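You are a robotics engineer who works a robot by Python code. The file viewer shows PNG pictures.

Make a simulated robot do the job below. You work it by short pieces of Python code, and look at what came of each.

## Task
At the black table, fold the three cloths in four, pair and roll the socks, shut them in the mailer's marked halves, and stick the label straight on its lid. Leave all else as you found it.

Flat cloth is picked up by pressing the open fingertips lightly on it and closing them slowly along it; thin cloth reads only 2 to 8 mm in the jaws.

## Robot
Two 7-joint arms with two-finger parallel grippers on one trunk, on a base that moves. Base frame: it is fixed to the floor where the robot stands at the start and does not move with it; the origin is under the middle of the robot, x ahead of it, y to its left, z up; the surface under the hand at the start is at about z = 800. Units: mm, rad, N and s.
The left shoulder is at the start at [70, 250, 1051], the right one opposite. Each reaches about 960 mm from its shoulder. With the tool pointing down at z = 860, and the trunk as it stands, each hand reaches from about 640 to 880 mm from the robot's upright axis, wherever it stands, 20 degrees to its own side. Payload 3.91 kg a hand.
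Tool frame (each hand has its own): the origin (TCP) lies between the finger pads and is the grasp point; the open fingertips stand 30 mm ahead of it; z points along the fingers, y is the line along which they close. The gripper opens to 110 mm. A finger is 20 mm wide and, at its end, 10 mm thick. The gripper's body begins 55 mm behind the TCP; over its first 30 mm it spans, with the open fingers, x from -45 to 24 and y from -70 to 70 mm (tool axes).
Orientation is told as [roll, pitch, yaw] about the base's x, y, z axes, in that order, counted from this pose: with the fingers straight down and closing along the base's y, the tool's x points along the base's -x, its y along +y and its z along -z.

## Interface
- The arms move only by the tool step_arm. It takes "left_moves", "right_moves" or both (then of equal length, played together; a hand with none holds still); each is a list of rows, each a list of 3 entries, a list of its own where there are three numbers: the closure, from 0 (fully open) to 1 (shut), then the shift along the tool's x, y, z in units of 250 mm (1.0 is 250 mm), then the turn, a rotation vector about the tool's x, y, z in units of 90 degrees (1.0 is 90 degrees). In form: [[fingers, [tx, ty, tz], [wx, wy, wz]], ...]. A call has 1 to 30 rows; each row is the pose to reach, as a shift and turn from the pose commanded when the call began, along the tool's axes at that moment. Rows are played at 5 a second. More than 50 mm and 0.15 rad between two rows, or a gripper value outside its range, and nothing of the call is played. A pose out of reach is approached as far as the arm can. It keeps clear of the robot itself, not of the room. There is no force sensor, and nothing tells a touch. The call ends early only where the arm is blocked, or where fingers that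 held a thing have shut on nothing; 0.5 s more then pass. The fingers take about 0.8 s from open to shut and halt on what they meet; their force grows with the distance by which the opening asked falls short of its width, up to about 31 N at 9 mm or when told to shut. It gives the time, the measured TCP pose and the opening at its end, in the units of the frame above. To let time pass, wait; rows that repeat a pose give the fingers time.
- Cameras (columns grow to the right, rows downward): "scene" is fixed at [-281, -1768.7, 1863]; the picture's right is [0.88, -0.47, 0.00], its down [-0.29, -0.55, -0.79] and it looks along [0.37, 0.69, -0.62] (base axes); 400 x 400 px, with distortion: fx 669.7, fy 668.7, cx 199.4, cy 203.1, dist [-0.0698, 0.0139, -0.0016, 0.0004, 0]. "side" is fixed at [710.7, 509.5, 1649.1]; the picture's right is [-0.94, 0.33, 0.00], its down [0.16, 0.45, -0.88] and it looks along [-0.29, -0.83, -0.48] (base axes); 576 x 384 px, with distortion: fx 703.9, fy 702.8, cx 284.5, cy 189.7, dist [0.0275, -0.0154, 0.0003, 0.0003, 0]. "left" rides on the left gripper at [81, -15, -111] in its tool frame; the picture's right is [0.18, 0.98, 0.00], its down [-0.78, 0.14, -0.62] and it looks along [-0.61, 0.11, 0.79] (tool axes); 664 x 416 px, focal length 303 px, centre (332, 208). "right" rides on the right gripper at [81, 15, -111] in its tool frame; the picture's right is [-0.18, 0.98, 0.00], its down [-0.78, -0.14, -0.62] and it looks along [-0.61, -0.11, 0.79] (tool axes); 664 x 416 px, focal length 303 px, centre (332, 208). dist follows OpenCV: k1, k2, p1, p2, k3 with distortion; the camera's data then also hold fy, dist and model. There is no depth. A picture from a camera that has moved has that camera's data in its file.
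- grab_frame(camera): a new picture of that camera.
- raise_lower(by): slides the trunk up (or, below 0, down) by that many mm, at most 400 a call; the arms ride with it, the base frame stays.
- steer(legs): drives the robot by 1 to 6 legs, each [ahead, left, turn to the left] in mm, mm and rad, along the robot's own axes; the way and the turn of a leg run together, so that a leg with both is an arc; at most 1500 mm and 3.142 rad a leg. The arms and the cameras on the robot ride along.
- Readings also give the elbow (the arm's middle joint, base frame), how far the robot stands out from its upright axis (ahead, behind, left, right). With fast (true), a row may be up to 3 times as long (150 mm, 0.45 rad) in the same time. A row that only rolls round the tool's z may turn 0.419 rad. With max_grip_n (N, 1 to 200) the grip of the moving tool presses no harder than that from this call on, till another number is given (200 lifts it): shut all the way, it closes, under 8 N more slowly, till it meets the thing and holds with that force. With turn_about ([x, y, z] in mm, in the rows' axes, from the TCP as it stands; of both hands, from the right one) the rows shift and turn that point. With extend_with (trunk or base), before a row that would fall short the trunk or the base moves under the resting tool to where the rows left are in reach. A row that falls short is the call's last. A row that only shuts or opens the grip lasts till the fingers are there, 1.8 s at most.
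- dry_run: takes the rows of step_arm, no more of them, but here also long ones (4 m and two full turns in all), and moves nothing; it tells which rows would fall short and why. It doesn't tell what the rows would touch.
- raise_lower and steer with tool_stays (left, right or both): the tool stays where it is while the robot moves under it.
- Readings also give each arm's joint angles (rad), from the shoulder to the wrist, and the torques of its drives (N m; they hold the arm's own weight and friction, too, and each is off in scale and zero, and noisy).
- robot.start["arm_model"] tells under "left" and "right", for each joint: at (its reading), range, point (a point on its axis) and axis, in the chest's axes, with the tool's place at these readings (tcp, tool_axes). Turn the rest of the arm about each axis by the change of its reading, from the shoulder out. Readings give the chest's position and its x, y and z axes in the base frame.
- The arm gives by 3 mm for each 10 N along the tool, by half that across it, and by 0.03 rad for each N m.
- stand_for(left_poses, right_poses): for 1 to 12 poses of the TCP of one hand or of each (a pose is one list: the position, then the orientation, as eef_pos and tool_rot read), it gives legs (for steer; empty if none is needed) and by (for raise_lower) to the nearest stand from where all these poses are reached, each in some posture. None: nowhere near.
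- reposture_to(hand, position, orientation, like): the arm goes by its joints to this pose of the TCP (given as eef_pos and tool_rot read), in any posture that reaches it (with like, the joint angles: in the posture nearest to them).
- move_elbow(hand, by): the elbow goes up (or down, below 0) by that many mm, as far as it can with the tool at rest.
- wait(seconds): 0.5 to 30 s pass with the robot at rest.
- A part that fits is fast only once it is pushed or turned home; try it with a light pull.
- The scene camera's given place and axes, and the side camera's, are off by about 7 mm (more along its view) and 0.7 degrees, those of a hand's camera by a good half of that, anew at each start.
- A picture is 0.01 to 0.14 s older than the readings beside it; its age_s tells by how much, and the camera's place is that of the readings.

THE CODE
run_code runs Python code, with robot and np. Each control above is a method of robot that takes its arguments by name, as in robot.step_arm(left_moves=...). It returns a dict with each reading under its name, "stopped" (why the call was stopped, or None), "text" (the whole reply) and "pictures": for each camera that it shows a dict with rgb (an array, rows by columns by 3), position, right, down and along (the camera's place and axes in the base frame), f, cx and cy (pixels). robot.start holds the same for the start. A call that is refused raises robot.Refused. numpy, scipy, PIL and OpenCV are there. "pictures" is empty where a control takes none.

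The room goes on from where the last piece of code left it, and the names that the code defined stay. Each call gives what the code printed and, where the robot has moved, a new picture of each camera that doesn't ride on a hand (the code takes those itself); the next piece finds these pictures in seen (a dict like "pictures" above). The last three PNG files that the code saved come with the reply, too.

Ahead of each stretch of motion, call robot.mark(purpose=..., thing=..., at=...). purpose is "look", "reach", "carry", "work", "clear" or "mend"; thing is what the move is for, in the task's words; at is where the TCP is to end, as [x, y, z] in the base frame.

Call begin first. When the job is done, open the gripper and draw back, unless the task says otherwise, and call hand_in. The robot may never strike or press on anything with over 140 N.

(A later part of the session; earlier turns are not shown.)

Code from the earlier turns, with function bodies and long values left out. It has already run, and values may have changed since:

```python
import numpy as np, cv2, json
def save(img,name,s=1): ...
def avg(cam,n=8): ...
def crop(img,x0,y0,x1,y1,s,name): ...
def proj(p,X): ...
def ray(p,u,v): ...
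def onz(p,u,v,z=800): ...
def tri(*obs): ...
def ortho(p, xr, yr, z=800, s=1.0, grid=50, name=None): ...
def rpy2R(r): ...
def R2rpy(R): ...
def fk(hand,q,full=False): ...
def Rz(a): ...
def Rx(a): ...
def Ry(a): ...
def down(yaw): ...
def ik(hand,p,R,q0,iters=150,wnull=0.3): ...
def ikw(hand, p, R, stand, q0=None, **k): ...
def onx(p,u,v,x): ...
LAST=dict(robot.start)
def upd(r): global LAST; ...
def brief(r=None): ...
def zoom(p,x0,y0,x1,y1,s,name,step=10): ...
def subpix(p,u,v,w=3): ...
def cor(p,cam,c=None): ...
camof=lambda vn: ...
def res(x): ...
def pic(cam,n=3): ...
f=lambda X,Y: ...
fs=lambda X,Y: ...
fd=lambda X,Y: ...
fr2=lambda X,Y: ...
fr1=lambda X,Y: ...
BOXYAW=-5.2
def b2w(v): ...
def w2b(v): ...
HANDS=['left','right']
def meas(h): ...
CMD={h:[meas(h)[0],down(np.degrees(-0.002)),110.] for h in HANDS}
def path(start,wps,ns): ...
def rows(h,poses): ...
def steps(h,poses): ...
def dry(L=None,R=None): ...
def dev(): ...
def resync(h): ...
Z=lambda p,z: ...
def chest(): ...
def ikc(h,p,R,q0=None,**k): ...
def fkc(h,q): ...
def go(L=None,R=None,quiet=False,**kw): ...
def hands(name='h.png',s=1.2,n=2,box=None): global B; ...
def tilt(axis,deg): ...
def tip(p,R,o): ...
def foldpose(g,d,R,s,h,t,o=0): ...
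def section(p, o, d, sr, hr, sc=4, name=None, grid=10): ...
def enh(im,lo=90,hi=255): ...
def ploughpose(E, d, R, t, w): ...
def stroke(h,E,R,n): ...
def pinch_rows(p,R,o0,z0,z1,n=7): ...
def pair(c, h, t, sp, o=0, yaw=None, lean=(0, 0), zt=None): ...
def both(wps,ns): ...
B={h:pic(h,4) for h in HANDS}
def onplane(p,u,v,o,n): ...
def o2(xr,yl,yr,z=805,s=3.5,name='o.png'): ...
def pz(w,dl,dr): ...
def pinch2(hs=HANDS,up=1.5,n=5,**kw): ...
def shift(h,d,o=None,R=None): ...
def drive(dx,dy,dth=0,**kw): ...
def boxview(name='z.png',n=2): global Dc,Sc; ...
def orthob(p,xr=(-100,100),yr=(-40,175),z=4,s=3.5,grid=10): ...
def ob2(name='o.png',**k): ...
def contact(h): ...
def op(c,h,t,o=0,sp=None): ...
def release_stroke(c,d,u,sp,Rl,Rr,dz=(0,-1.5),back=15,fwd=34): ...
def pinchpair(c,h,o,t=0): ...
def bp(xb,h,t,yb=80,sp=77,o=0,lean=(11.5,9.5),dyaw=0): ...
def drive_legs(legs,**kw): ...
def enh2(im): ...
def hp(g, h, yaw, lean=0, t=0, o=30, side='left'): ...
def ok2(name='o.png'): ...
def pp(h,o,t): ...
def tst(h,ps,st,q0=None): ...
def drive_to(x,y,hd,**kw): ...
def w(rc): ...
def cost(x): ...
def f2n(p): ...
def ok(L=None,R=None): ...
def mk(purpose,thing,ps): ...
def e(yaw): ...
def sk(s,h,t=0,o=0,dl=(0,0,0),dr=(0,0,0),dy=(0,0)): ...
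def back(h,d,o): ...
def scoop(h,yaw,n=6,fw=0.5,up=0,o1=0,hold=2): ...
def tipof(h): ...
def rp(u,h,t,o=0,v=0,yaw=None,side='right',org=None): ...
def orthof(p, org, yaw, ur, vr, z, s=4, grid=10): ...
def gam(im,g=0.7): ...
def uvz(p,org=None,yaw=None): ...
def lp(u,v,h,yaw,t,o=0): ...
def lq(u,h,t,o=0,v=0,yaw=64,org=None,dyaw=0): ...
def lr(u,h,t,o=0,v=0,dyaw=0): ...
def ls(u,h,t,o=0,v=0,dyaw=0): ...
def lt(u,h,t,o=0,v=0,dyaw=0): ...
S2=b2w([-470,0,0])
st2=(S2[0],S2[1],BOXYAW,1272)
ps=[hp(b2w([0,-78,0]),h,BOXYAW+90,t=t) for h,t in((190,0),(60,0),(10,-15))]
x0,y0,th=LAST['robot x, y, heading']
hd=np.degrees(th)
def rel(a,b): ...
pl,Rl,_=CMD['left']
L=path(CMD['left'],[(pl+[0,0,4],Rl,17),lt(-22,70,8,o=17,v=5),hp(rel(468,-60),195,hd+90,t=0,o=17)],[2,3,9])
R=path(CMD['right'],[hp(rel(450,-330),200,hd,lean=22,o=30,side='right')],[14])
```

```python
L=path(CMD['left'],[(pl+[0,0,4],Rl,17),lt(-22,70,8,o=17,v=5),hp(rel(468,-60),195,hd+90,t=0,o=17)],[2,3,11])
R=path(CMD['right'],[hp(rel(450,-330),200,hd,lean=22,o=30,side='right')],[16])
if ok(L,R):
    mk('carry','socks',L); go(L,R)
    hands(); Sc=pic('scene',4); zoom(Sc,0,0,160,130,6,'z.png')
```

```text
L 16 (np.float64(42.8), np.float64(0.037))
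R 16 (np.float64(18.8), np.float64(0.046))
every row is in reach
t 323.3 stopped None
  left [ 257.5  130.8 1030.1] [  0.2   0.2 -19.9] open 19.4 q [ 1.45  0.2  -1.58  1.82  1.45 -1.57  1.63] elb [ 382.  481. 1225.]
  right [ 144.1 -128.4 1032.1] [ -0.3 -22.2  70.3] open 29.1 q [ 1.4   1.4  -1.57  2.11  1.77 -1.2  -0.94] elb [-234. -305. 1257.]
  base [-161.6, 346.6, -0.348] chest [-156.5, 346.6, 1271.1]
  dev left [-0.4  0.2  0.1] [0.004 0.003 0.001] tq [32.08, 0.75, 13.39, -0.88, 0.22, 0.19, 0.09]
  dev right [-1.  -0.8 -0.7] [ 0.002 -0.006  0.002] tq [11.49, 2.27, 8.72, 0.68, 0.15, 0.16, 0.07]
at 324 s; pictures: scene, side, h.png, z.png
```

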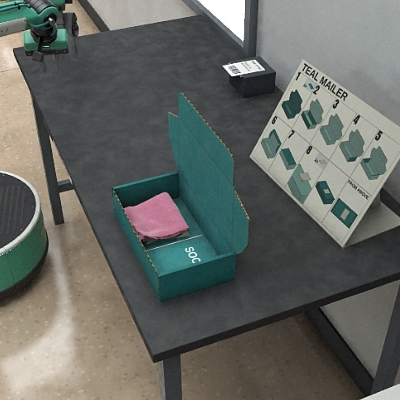

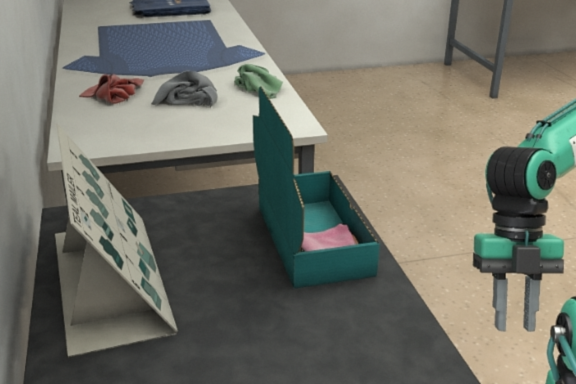

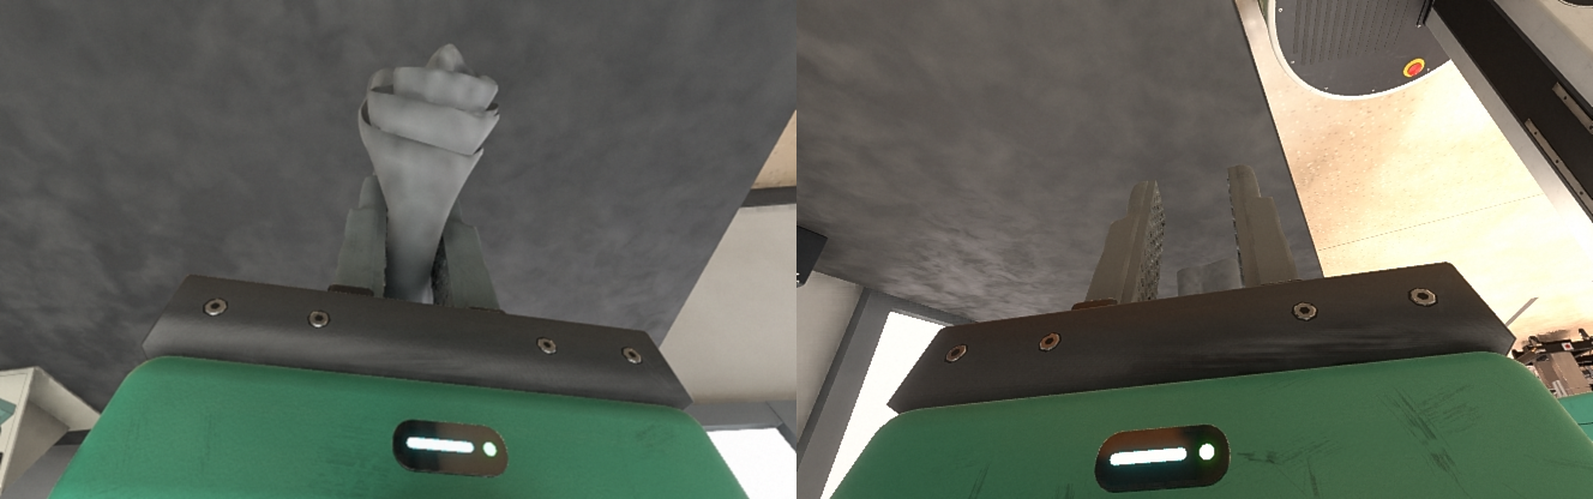

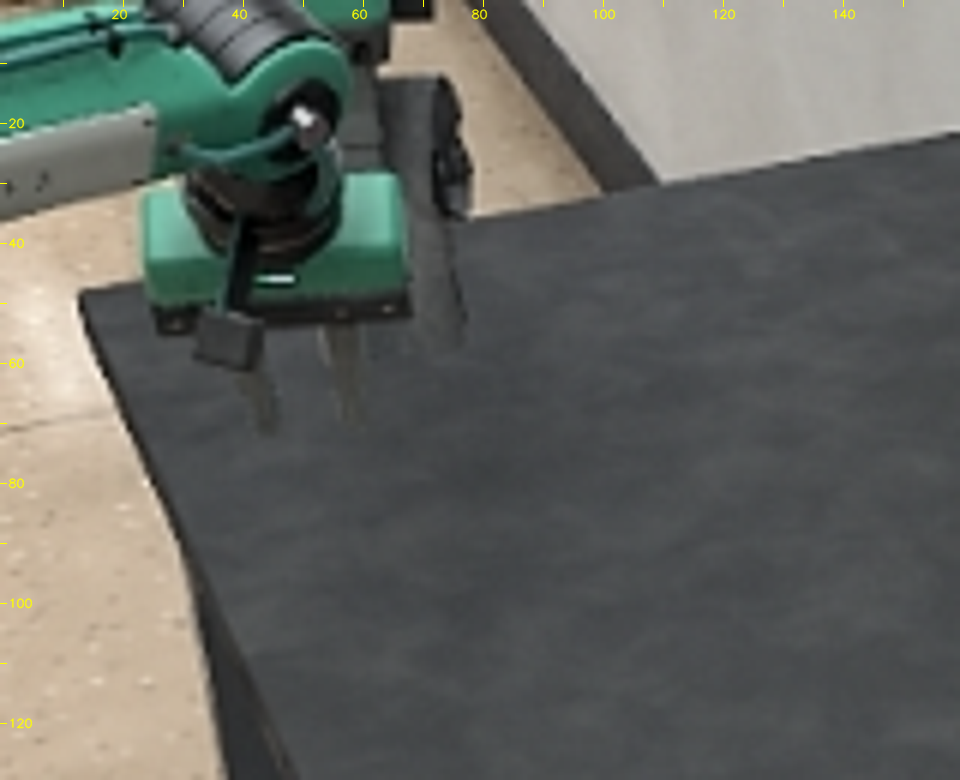

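```python
tgt=b2w([-2,-60,230]); robot.mark(purpose='carry',thing='socks',at=[float(v) for v in tgt])
drive_to(S2[0],S2[1],BOXYAW)
print([w2b(meas(h)[0]) for h in HANDS])
hands(n=4); boxview(n=4)
```

```text
t 329.4 stopped None
  left [ 228.9 -765.6 1030. ] [ 0.3  0.2 -2.5] open 19.4 q [ 1.45  0.2  -1.58  1.82  1.45 -1.57  1.62] elb [ 242. -392. 1225.]
  right [  198.9 -1046.1  1031.9] [ -0.3 -22.3  87.8] open 29.1 q [ 1.4   1.4  -1.56  2.12  1.77 -1.2  -0.93] elb [ -108. -1328.  1257.]
  base [-238.4, -681.5, -0.047] chest [-230.4, -685.0, 1271.2]
[array([ 19.7, -48. , 228. ]), array([  15.3, -330.1,  229.9])]
at 332 s; pictures: scene, side, h.png, z.png
```

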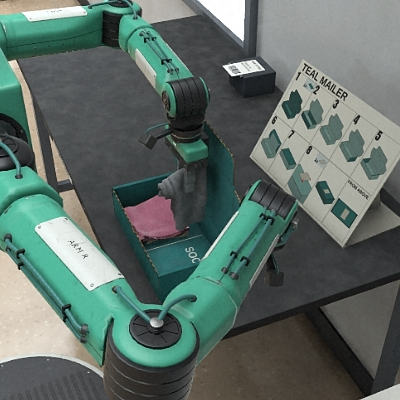

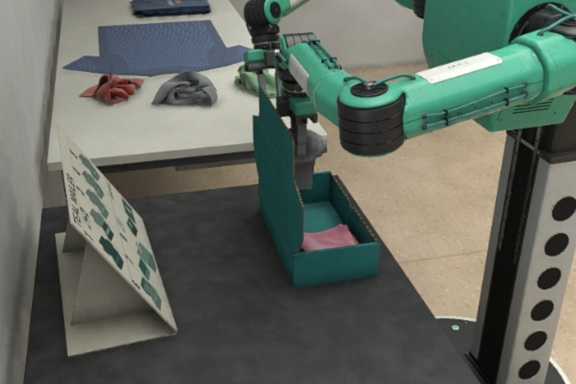

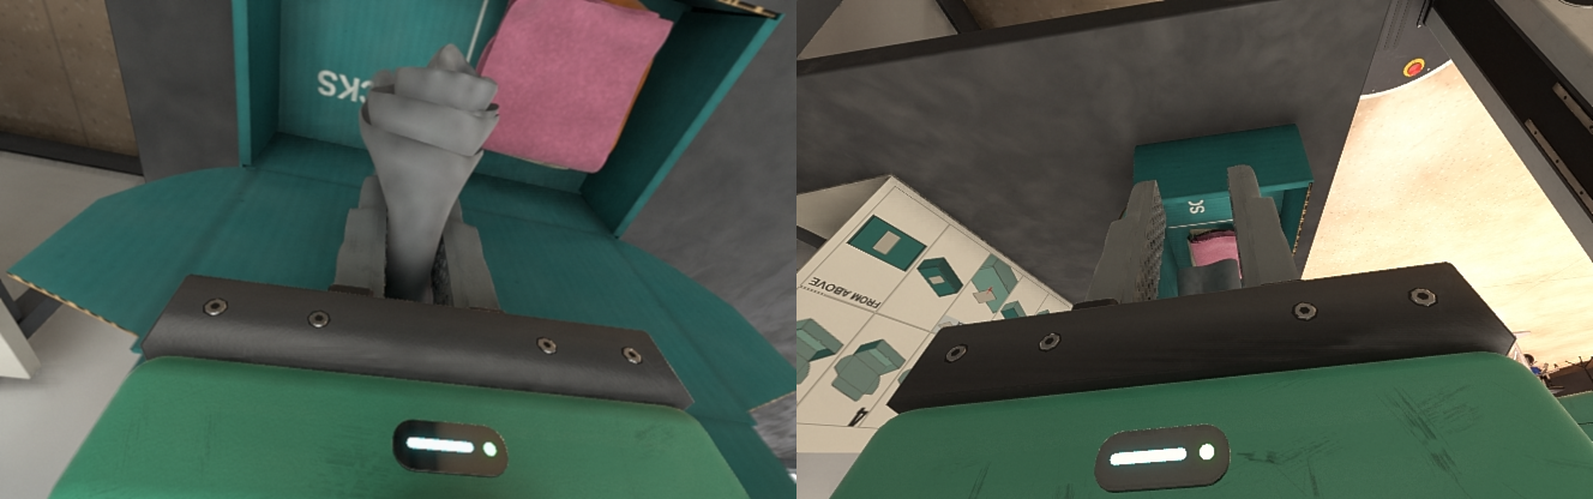

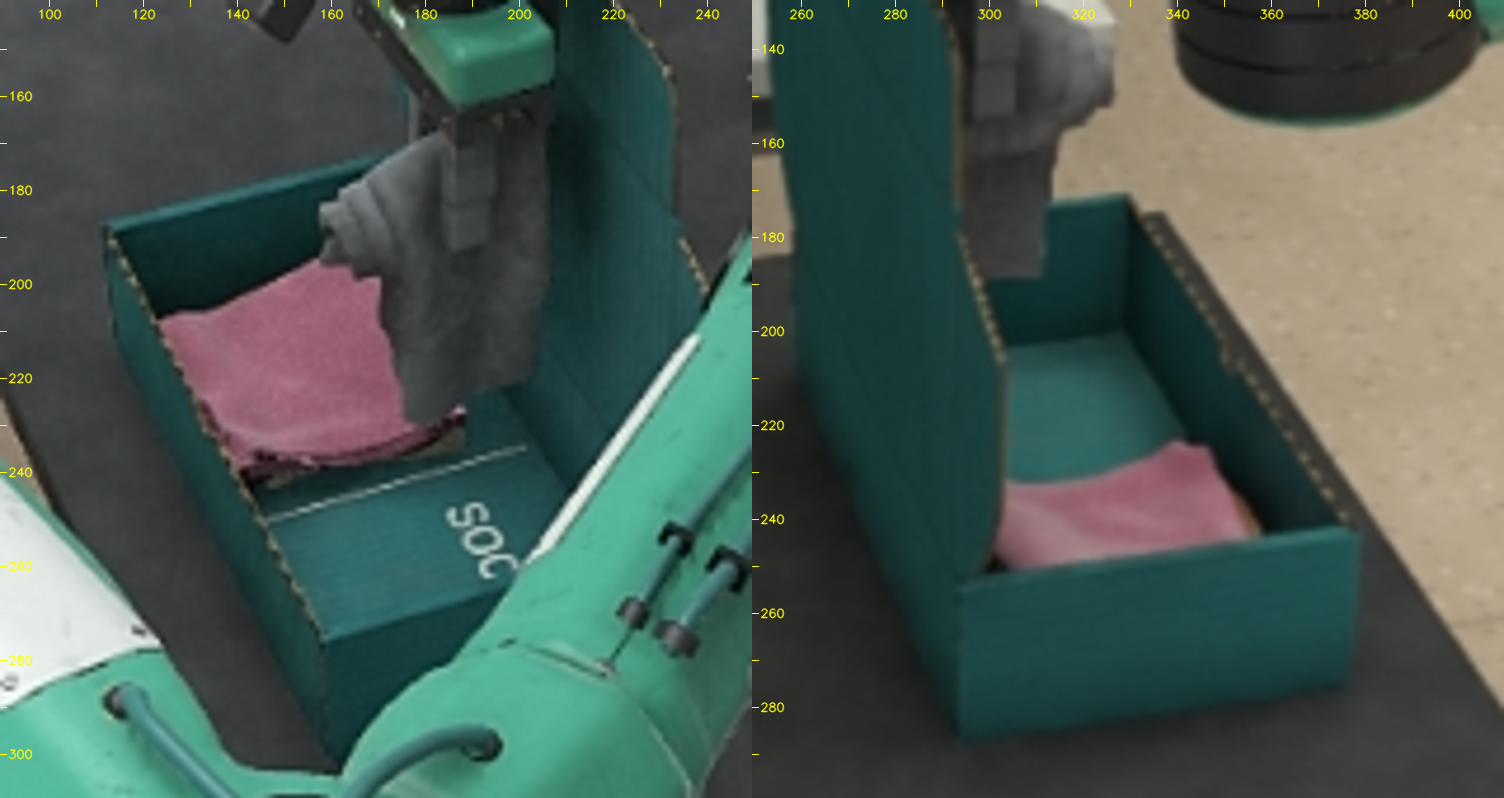

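```python
def lb(x,y,h,t,o): return hp(b2w([x,y,0]),h,BOXYAW+90,t=t,o=o)
L=path(CMD['left'],[lb(8,-24,100,0,17),lb(8,-36,76,0,17),lb(8,-68,46,0,17),lb(8,-94,19,-4,17),lb(8,-82,12,-16,17)],[4,2,3,3,2])
if ok(L,None):
    mk('carry','socks',L); go(L,None); print(contact('left'))
    hands(n=2); boxview(n=3)
```

```text
L 14 (np.float64(32.2), np.float64(0.105))
every row is in reach
t 335.0 stopped None
  left [ 213.8 -789.5  847.5] [-16.4  -0.1  -5.2] open 19.4 q [ 1.13  0.25 -1.71  1.72  1.12 -1.12  1.49] elb [ 203. -371. 1101.]
  right [  198.1 -1045.3  1032.3] [ -0.3 -22.2  87.8] open 29.1 q [ 1.4   1.4  -1.56  2.11  1.77 -1.2  -0.94] elb [ -109. -1328.  1257.]
  base [-238.5, -681.1, -0.047] chest [-231.4, -682.5, 1270.7]
  dev left [-1.1  0.7  1.7] [-0.007 -0.001 -0.   ] tq [27.73, 0.4, 10.66, 1.08, 0.21, -0.02, 0.11]
  dev right [-0.8  0.8  0.4] [-0.002  0.    -0.   ] tq [11.21, 3.43, 9.18, -0.1, 0.25, 0.17, 0.08]
1.6621491218504616
at 335 s; pictures: scene, side, h.png, z.png
```

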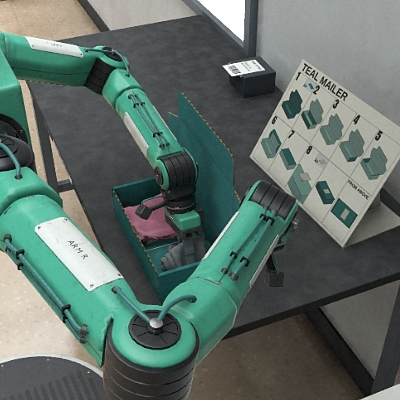

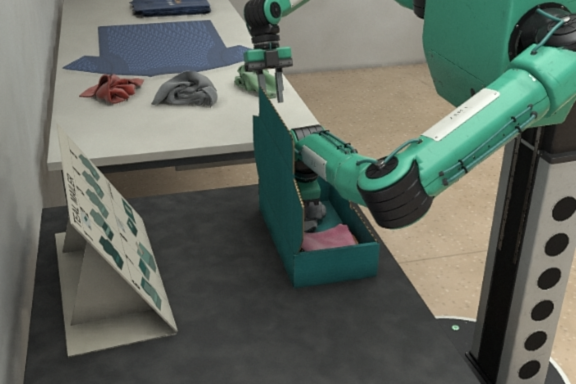

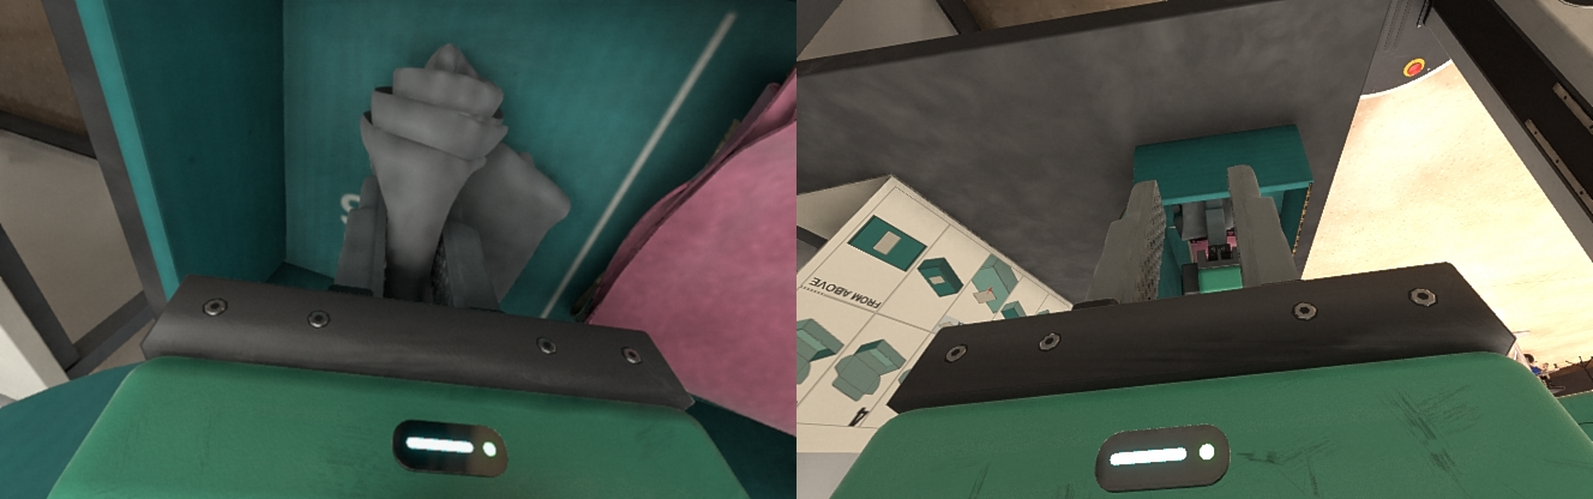

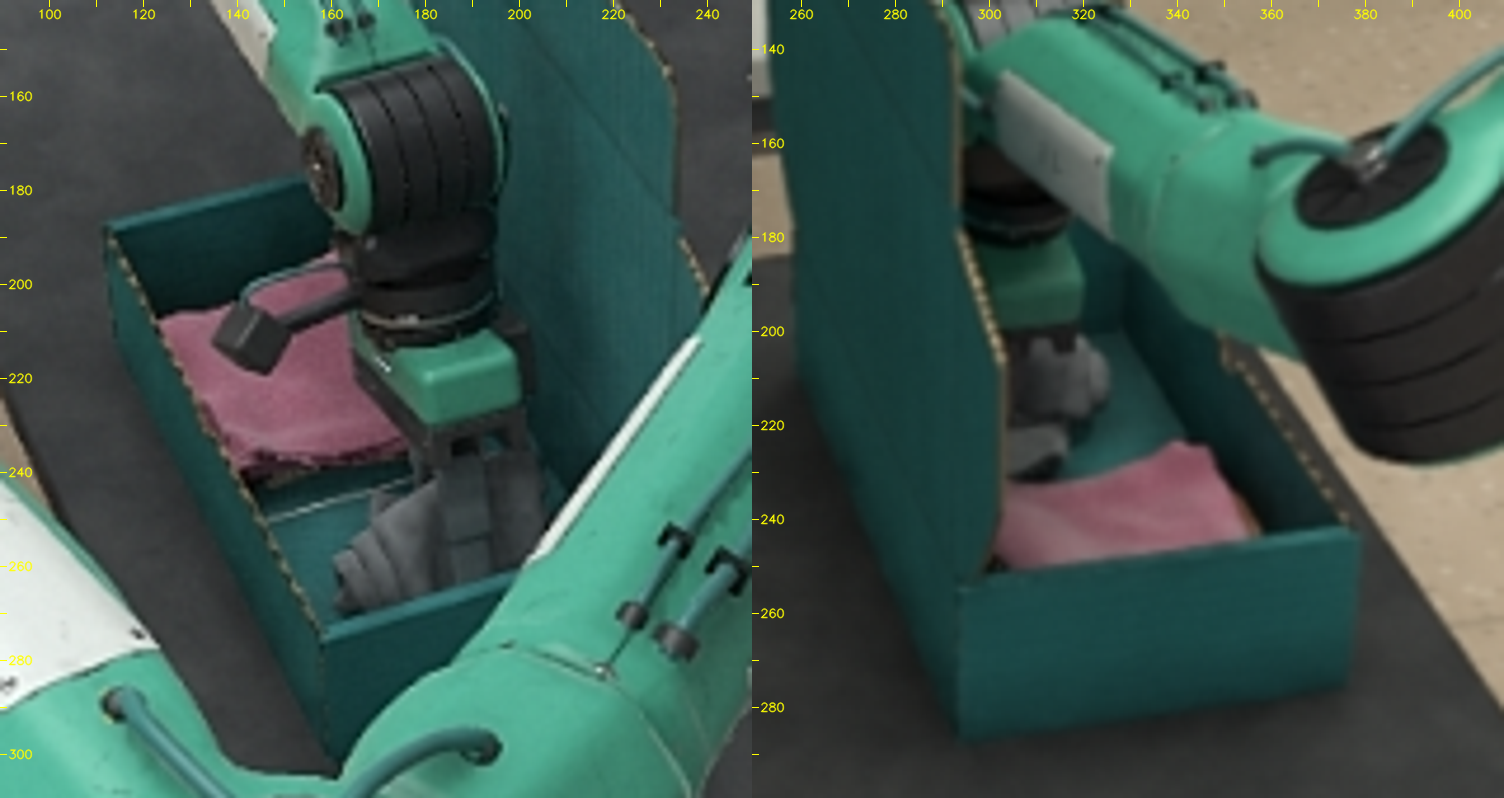

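```python
L=path(CMD['left'],[lb(8,-67,25,-12,84),lb(6,-62,75,-5,86),lb(0,-50,135,0,70)],[5,3,3])
if ok(L,None):
    mk('clear','socks',L); go(L,None)
    hands(n=3); boxview(n=3)
    save(np.hstack([gam(orthob(B[h],xr=(-100,100),yr=(-175,40),z=30)) for h in HANDS]),'o.png')
```

```text
L 11 (np.float64(21.7), np.float64(0.041))
every row is in reach
t 338.4 stopped None
  left [ 209.  -764.5  969.9] [ 0.  -0.2 -5. ] open 70.4 q [ 1.37  0.19 -1.66  1.84  1.34 -1.5   1.62] elb [ 236. -394. 1191.]
  right [  198.4 -1045.3  1032.3] [ -0.3 -22.2  87.8] open 29.1 q [ 1.4   1.4  -1.57  2.11  1.77 -1.2  -0.94] elb [ -109. -1328.  1258.]
  base [-238.5, -681.1, -0.047] chest [-231.1, -683.1, 1271.5]
  dev left [-0.1  1.3 -0.1] [-0.    -0.004  0.004] tq [31.48, 1.85, 13.12, -0.33, 0.04, 0.14, 0.05]
  dev right [-0.5  0.8  0.4] [-0.002  0.    -0.   ] tq [11.06, 2.83, 8.75, 0.17, 0.16, 0.2, 0.11]
at 338 s; pictures: scene, side, h.png, z.png, o.png
```

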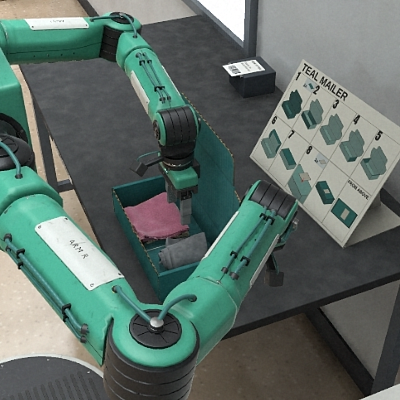

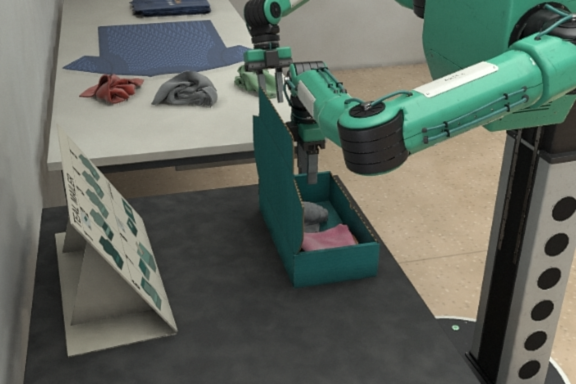

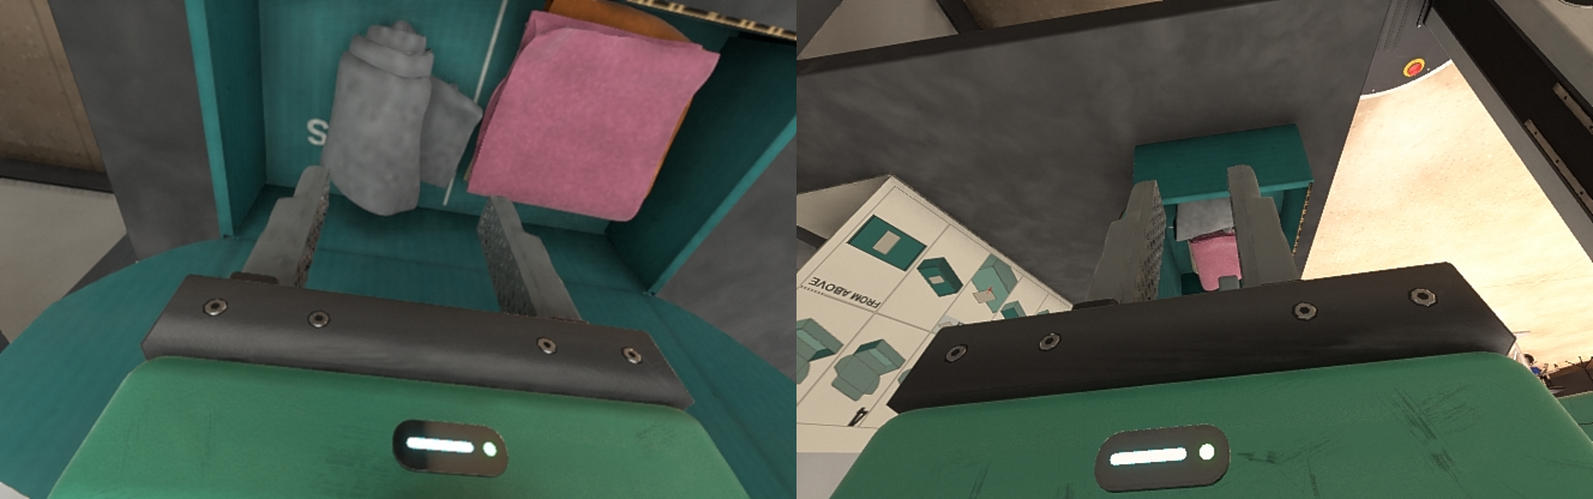

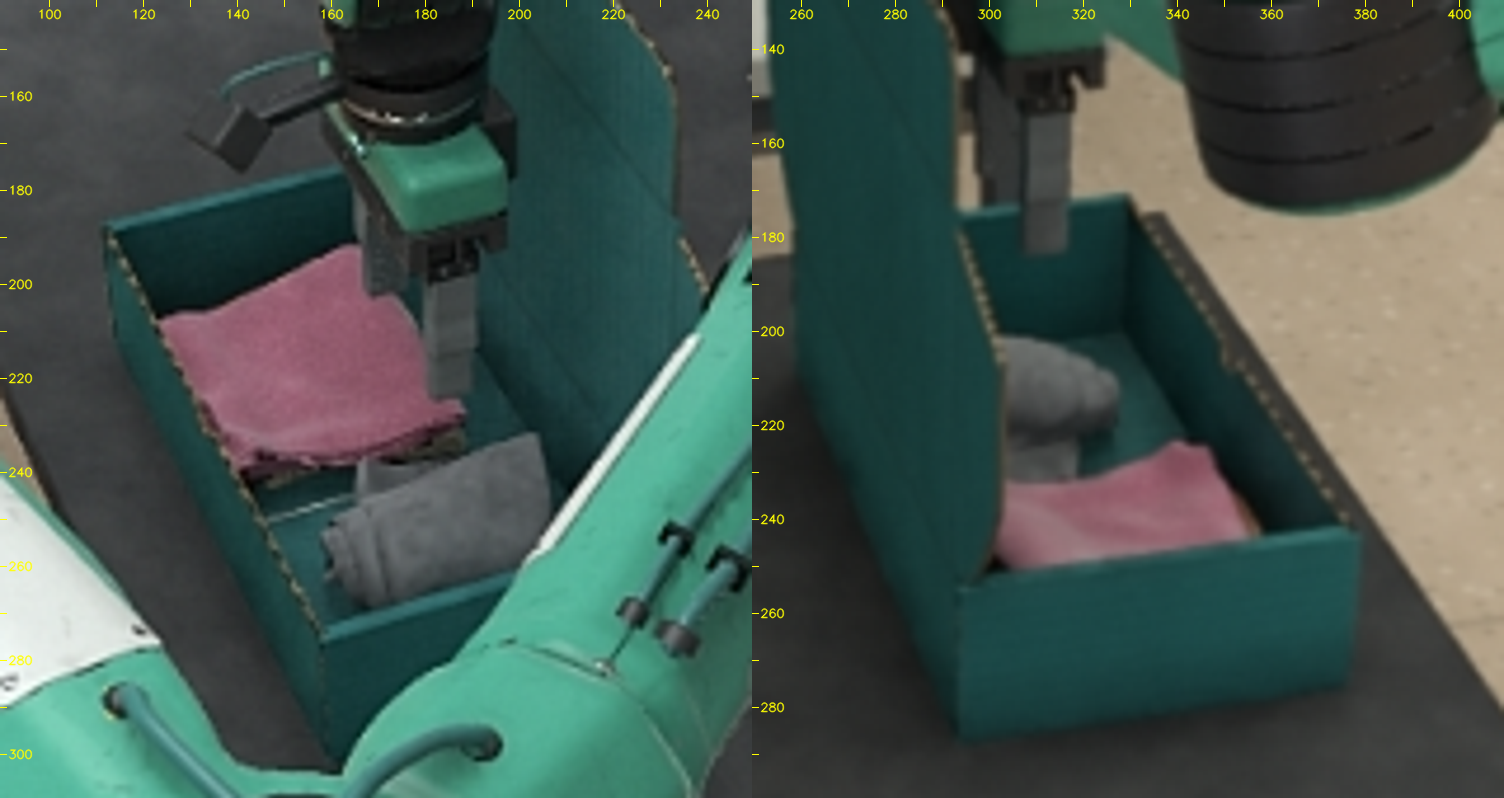

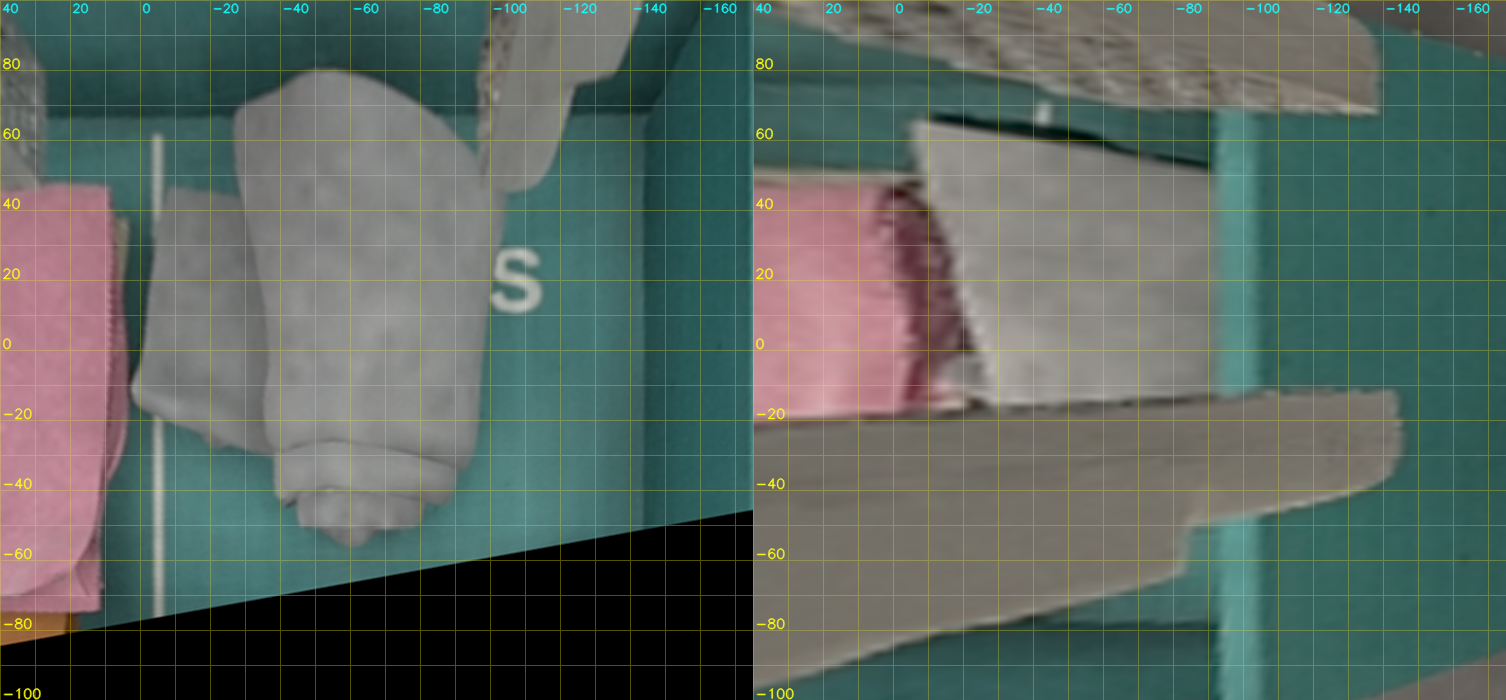

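```python
L=path(CMD['left'],[lb(6,-63,70,11,76),lb(8,-62,21,15,76),lb(8,-62,21,15,32),lb(8,-76,23,-6,32),lb(8,-90,22,-27,32)],[4,3,4,3,3])
if ok(L,None):
    mk('mend','socks',L); go(L,None); print(contact('left'))
    hands(n=2); boxview(n=3)
```

```text
L 17 (np.float64(20.2), np.float64(0.122))
every row is in reach
t 344.1 stopped None
  left [ 215.5 -790.8  854.2] [-27.1  -0.1  -5.3] open 30.4 q [ 1.1   0.33 -1.68  1.76  1.14 -0.94  1.42] elb [ 192. -340. 1093.]
  right [  198.3 -1045.3  1032.2] [ -0.3 -22.2  87.8] open 29.1 q [ 1.4   1.4  -1.56  2.11  1.77 -1.2  -0.94] elb [ -109. -1328.  1257.]
  base [-238.5, -681.1, -0.047] chest [-231.5, -682.5, 1270.6]
  dev left [0.9 2.  0.5] [-0.002 -0.002 -0.001] tq [28.1, 1.05, 11.95, 1.31, 0.01, 0.77, 0.06]
  dev right [-0.6  0.8  0.3] [-0.002  0.    -0.   ] tq [11.93, 1.92, 8.54, 0.88, 0.16, 0.11, 0.17]
0.4698042743490305
at 344 s; pictures: scene, side, h.png, z.png
```

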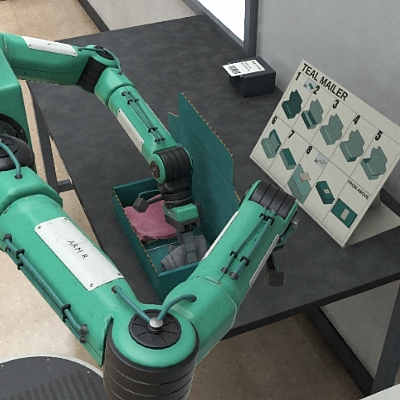

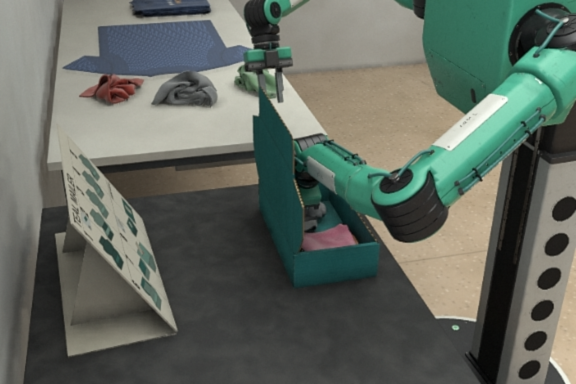

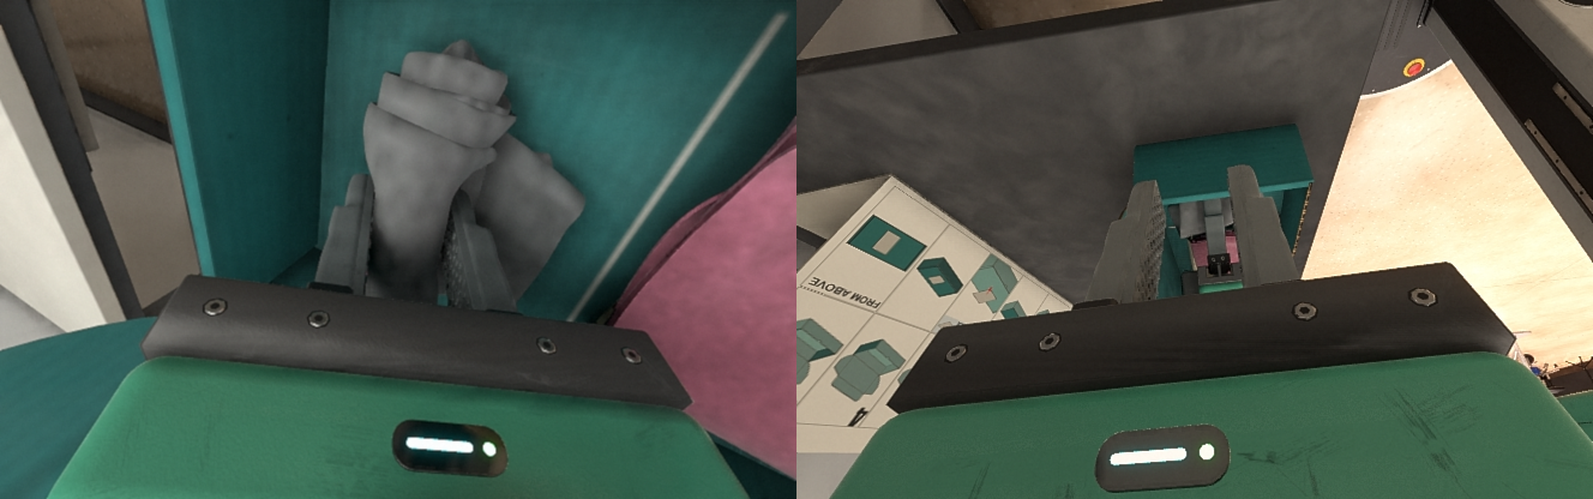

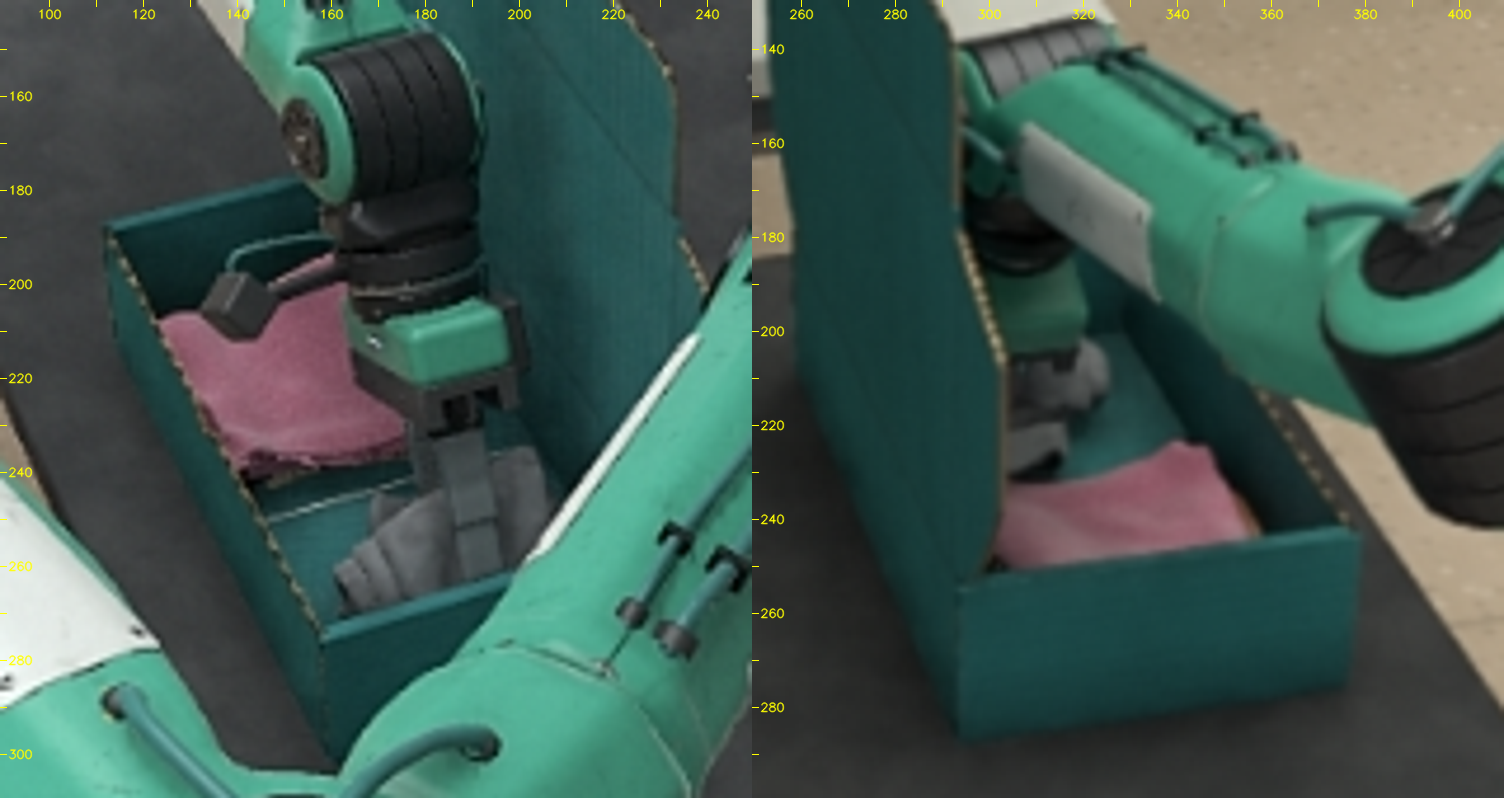

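```python
def rt(y,z,t,o,x=8):
    # pose with the REAR fingertip's pad edge at (y,z) in the box frame
    return lb(x,y+o/2*np.cos(np.radians(t)),z-3+o/2*np.sin(np.radians(t)),t,o)
L=path(CMD['left'],[lb(8,-112,22,-27,32),rt(-139,45,-22,66),rt(-141,47,-4,82),rt(-141,47,14,82)],[2,2,3,3])
if ok(L,None):
    mk('mend','socks',L); go(L,None); print(contact('left'))
    hands(n=2); boxview(n=3)
    save(np.hstack([gam(orthob(B[h],xr=(-100,100),yr=(-175,40),z=30)) for h in HANDS]),'o.png')
```

```text
L 10 (np.float64(15.2), np.float64(0.105))
every row is in reach
t 346.6 stopped None
  left [ 212.1 -824.1  888.4] [14.1 -0.1 -5.1] open 82.3 q [ 1.3  -0.09 -1.8   1.48  1.31 -1.6   1.59] elb [ 224. -507. 1160.]
  right [  198.4 -1046.2  1032.1] [ -0.3 -22.2  87.8] open 29.1 q [ 1.4   1.4  -1.57  2.12  1.77 -1.2  -0.93] elb [ -108. -1328.  1257.]
  base [-238.5, -681.1, -0.047] chest [-231.3, -684.4, 1271.4]
  dev left [0.4 0.7 0.4] [ 0.001 -0.002  0.002] tq [31.54, -0.72, 12.07, -0.09, -0.01, 0.02, 0.1]
  dev right [-0.5 -0.1  0.2] [-0.002  0.    -0.   ] tq [11.87, 1.85, 8.85, 0.95, 0.23, 0.22, 0.15]
0.3723304921336421
at 347 s; pictures: scene, side, h.png, z.png, o.png
```

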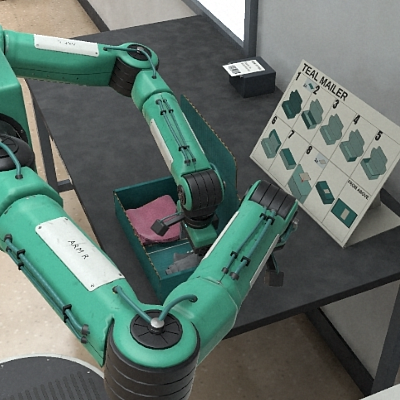

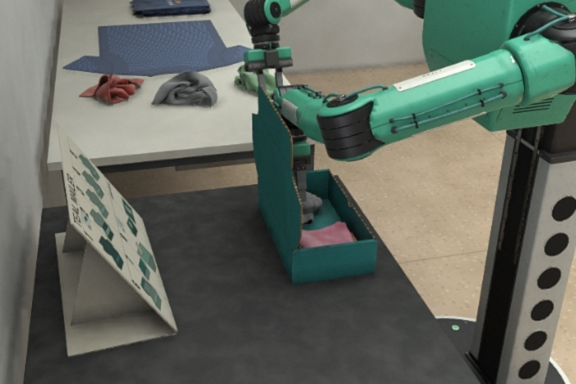

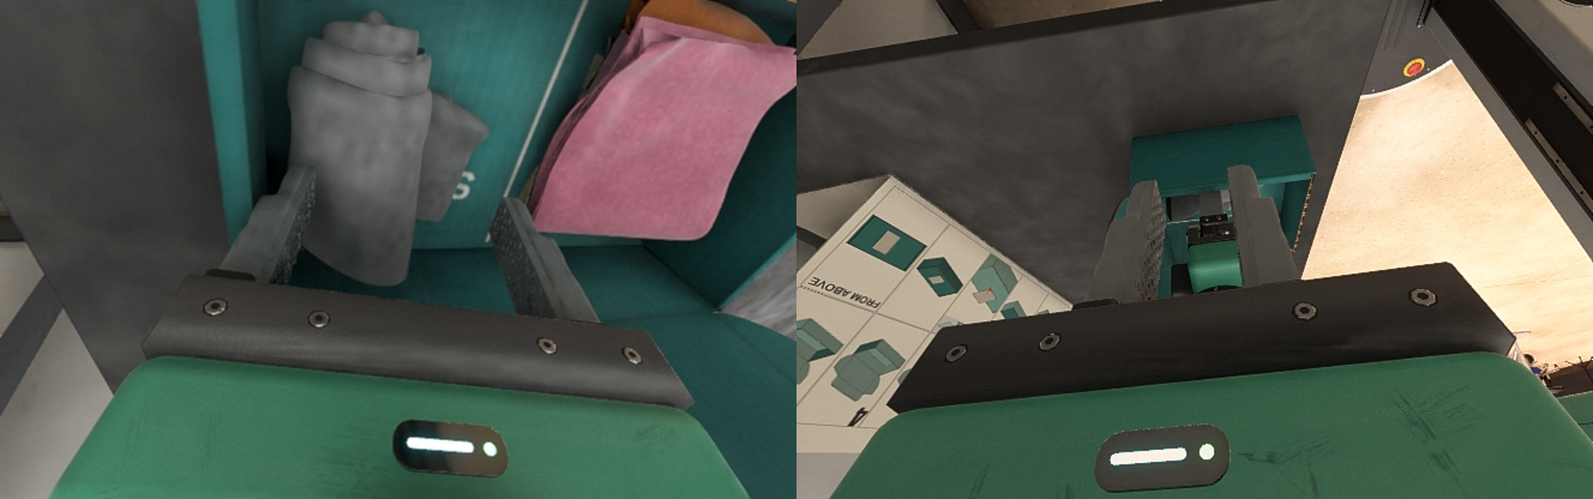

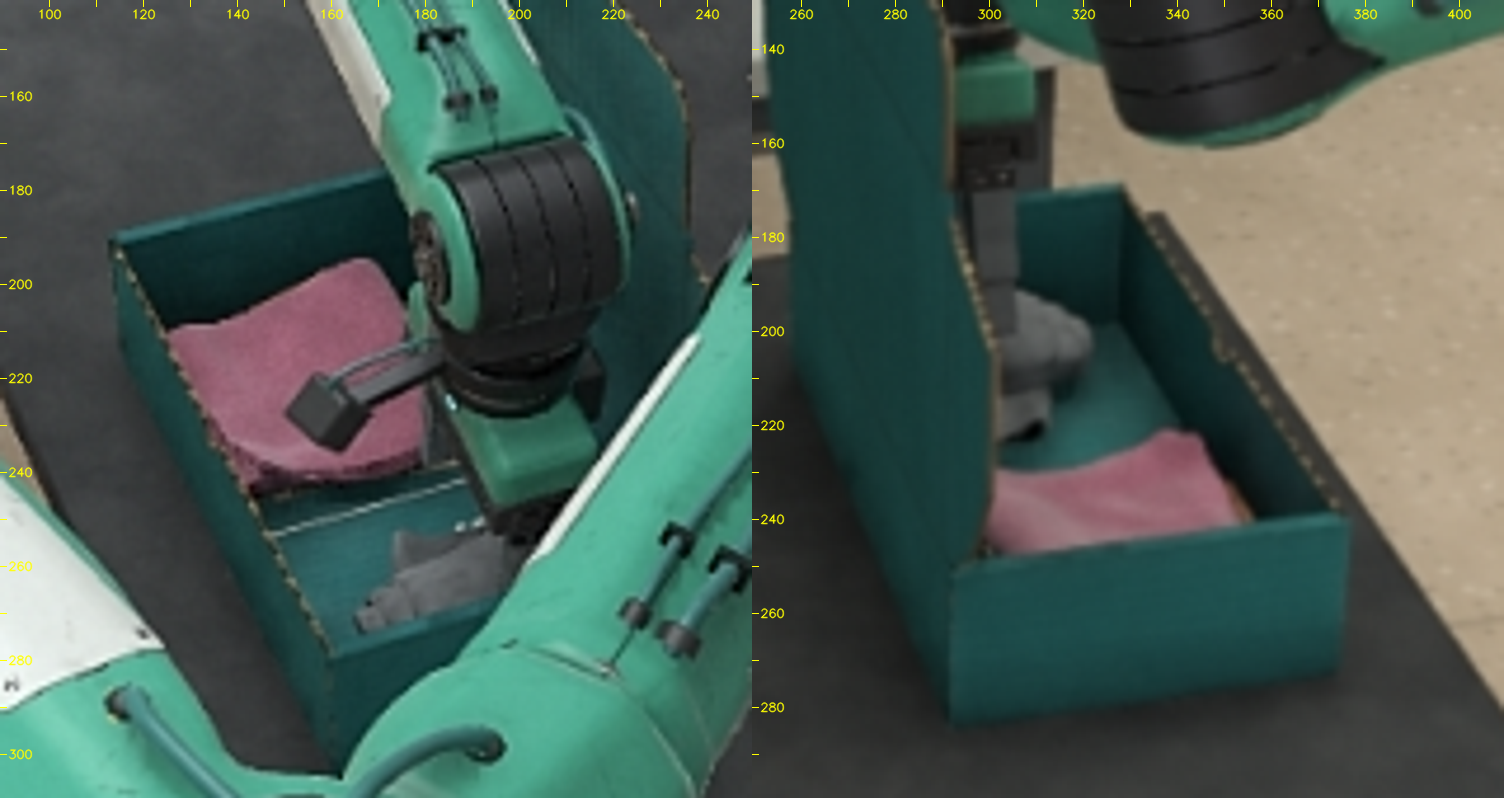

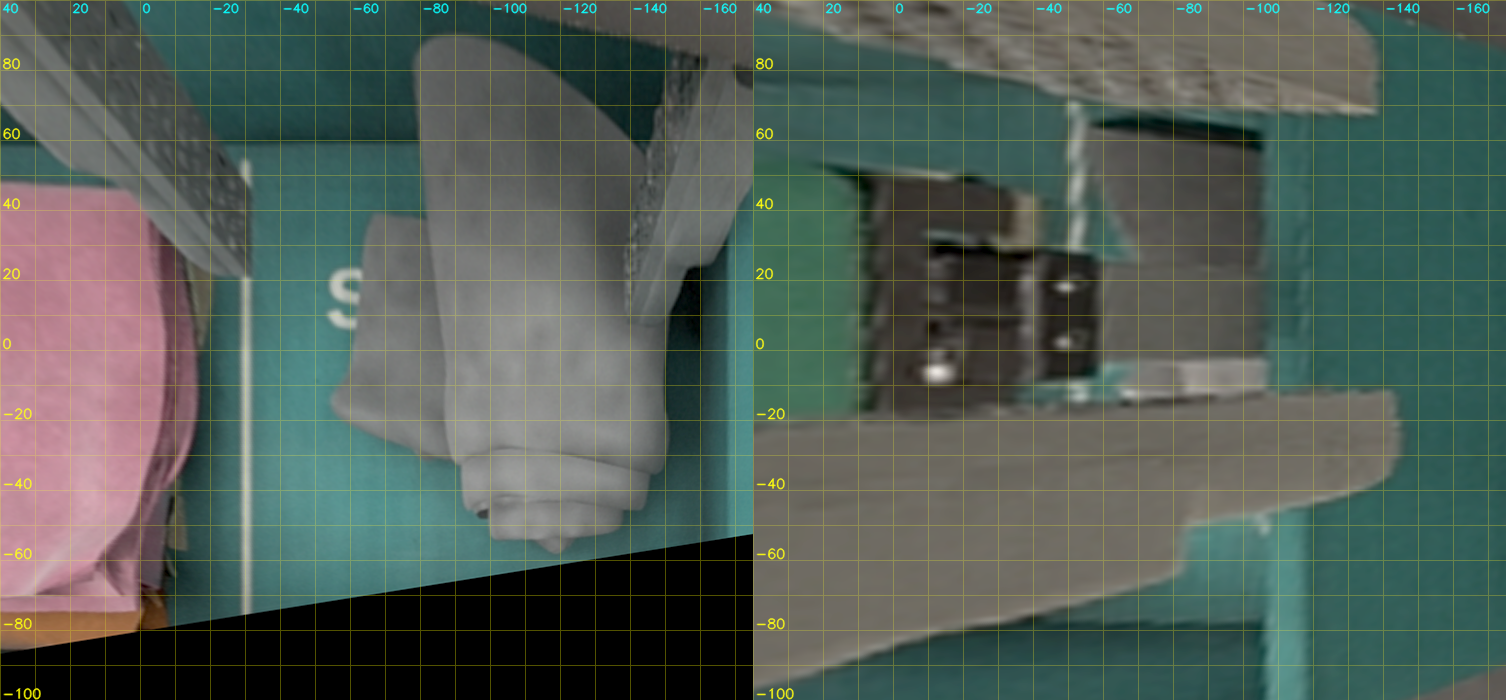

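```python
L=path(CMD['left'],[rt(-120,51,14,82),rt(-66,50,14,82),rt(-56,66,12,82),lb(0,-20,130,4,70)],[2,5,1,3])
if ok(L,None):
    mk('mend','socks',L); go(L,None); print(contact('left'))
    hands(n=3); boxview(n=3)
    save(np.hstack([gam(orthob(B[h],xr=(-100,100),yr=(-175,40),z=30)) for h in HANDS]),'o.png')
```

```text
L 11 (np.float64(22.5), np.float64(0.047))
every row is in reach
t 349.3 stopped None
  left [ 212.3 -736.3  965.3] [ 3.9 -0.3 -5.3] open 70.4 q [ 1.4   0.23 -1.7   1.87  1.36 -1.53  1.61] elb [ 237. -381. 1202.]
  right [  198.1 -1045.5  1032.6] [ -0.3 -22.2  87.8] open 29.1 q [ 1.41  1.4  -1.56  2.11  1.77 -1.2  -0.94] elb [ -109. -1328.  1256.]
  base [-238.5, -681.1, -0.047] chest [-231.3, -682.7, 1270.0]
  dev left [0.7 1.7 0.4] [-0.002 -0.005 -0.001] tq [30.92, 0.27, 12.97, -0.89, 0.11, -0.01, 0.08]
  dev right [-0.8  0.6  0.7] [-0.002  0.    -0.   ] tq [11.19, 2.87, 8.69, -0.05, 0.14, 0.26, 0.07]
0.3730784922051953
at 349 s; pictures: scene, side, h.png, z.png, o.png
```

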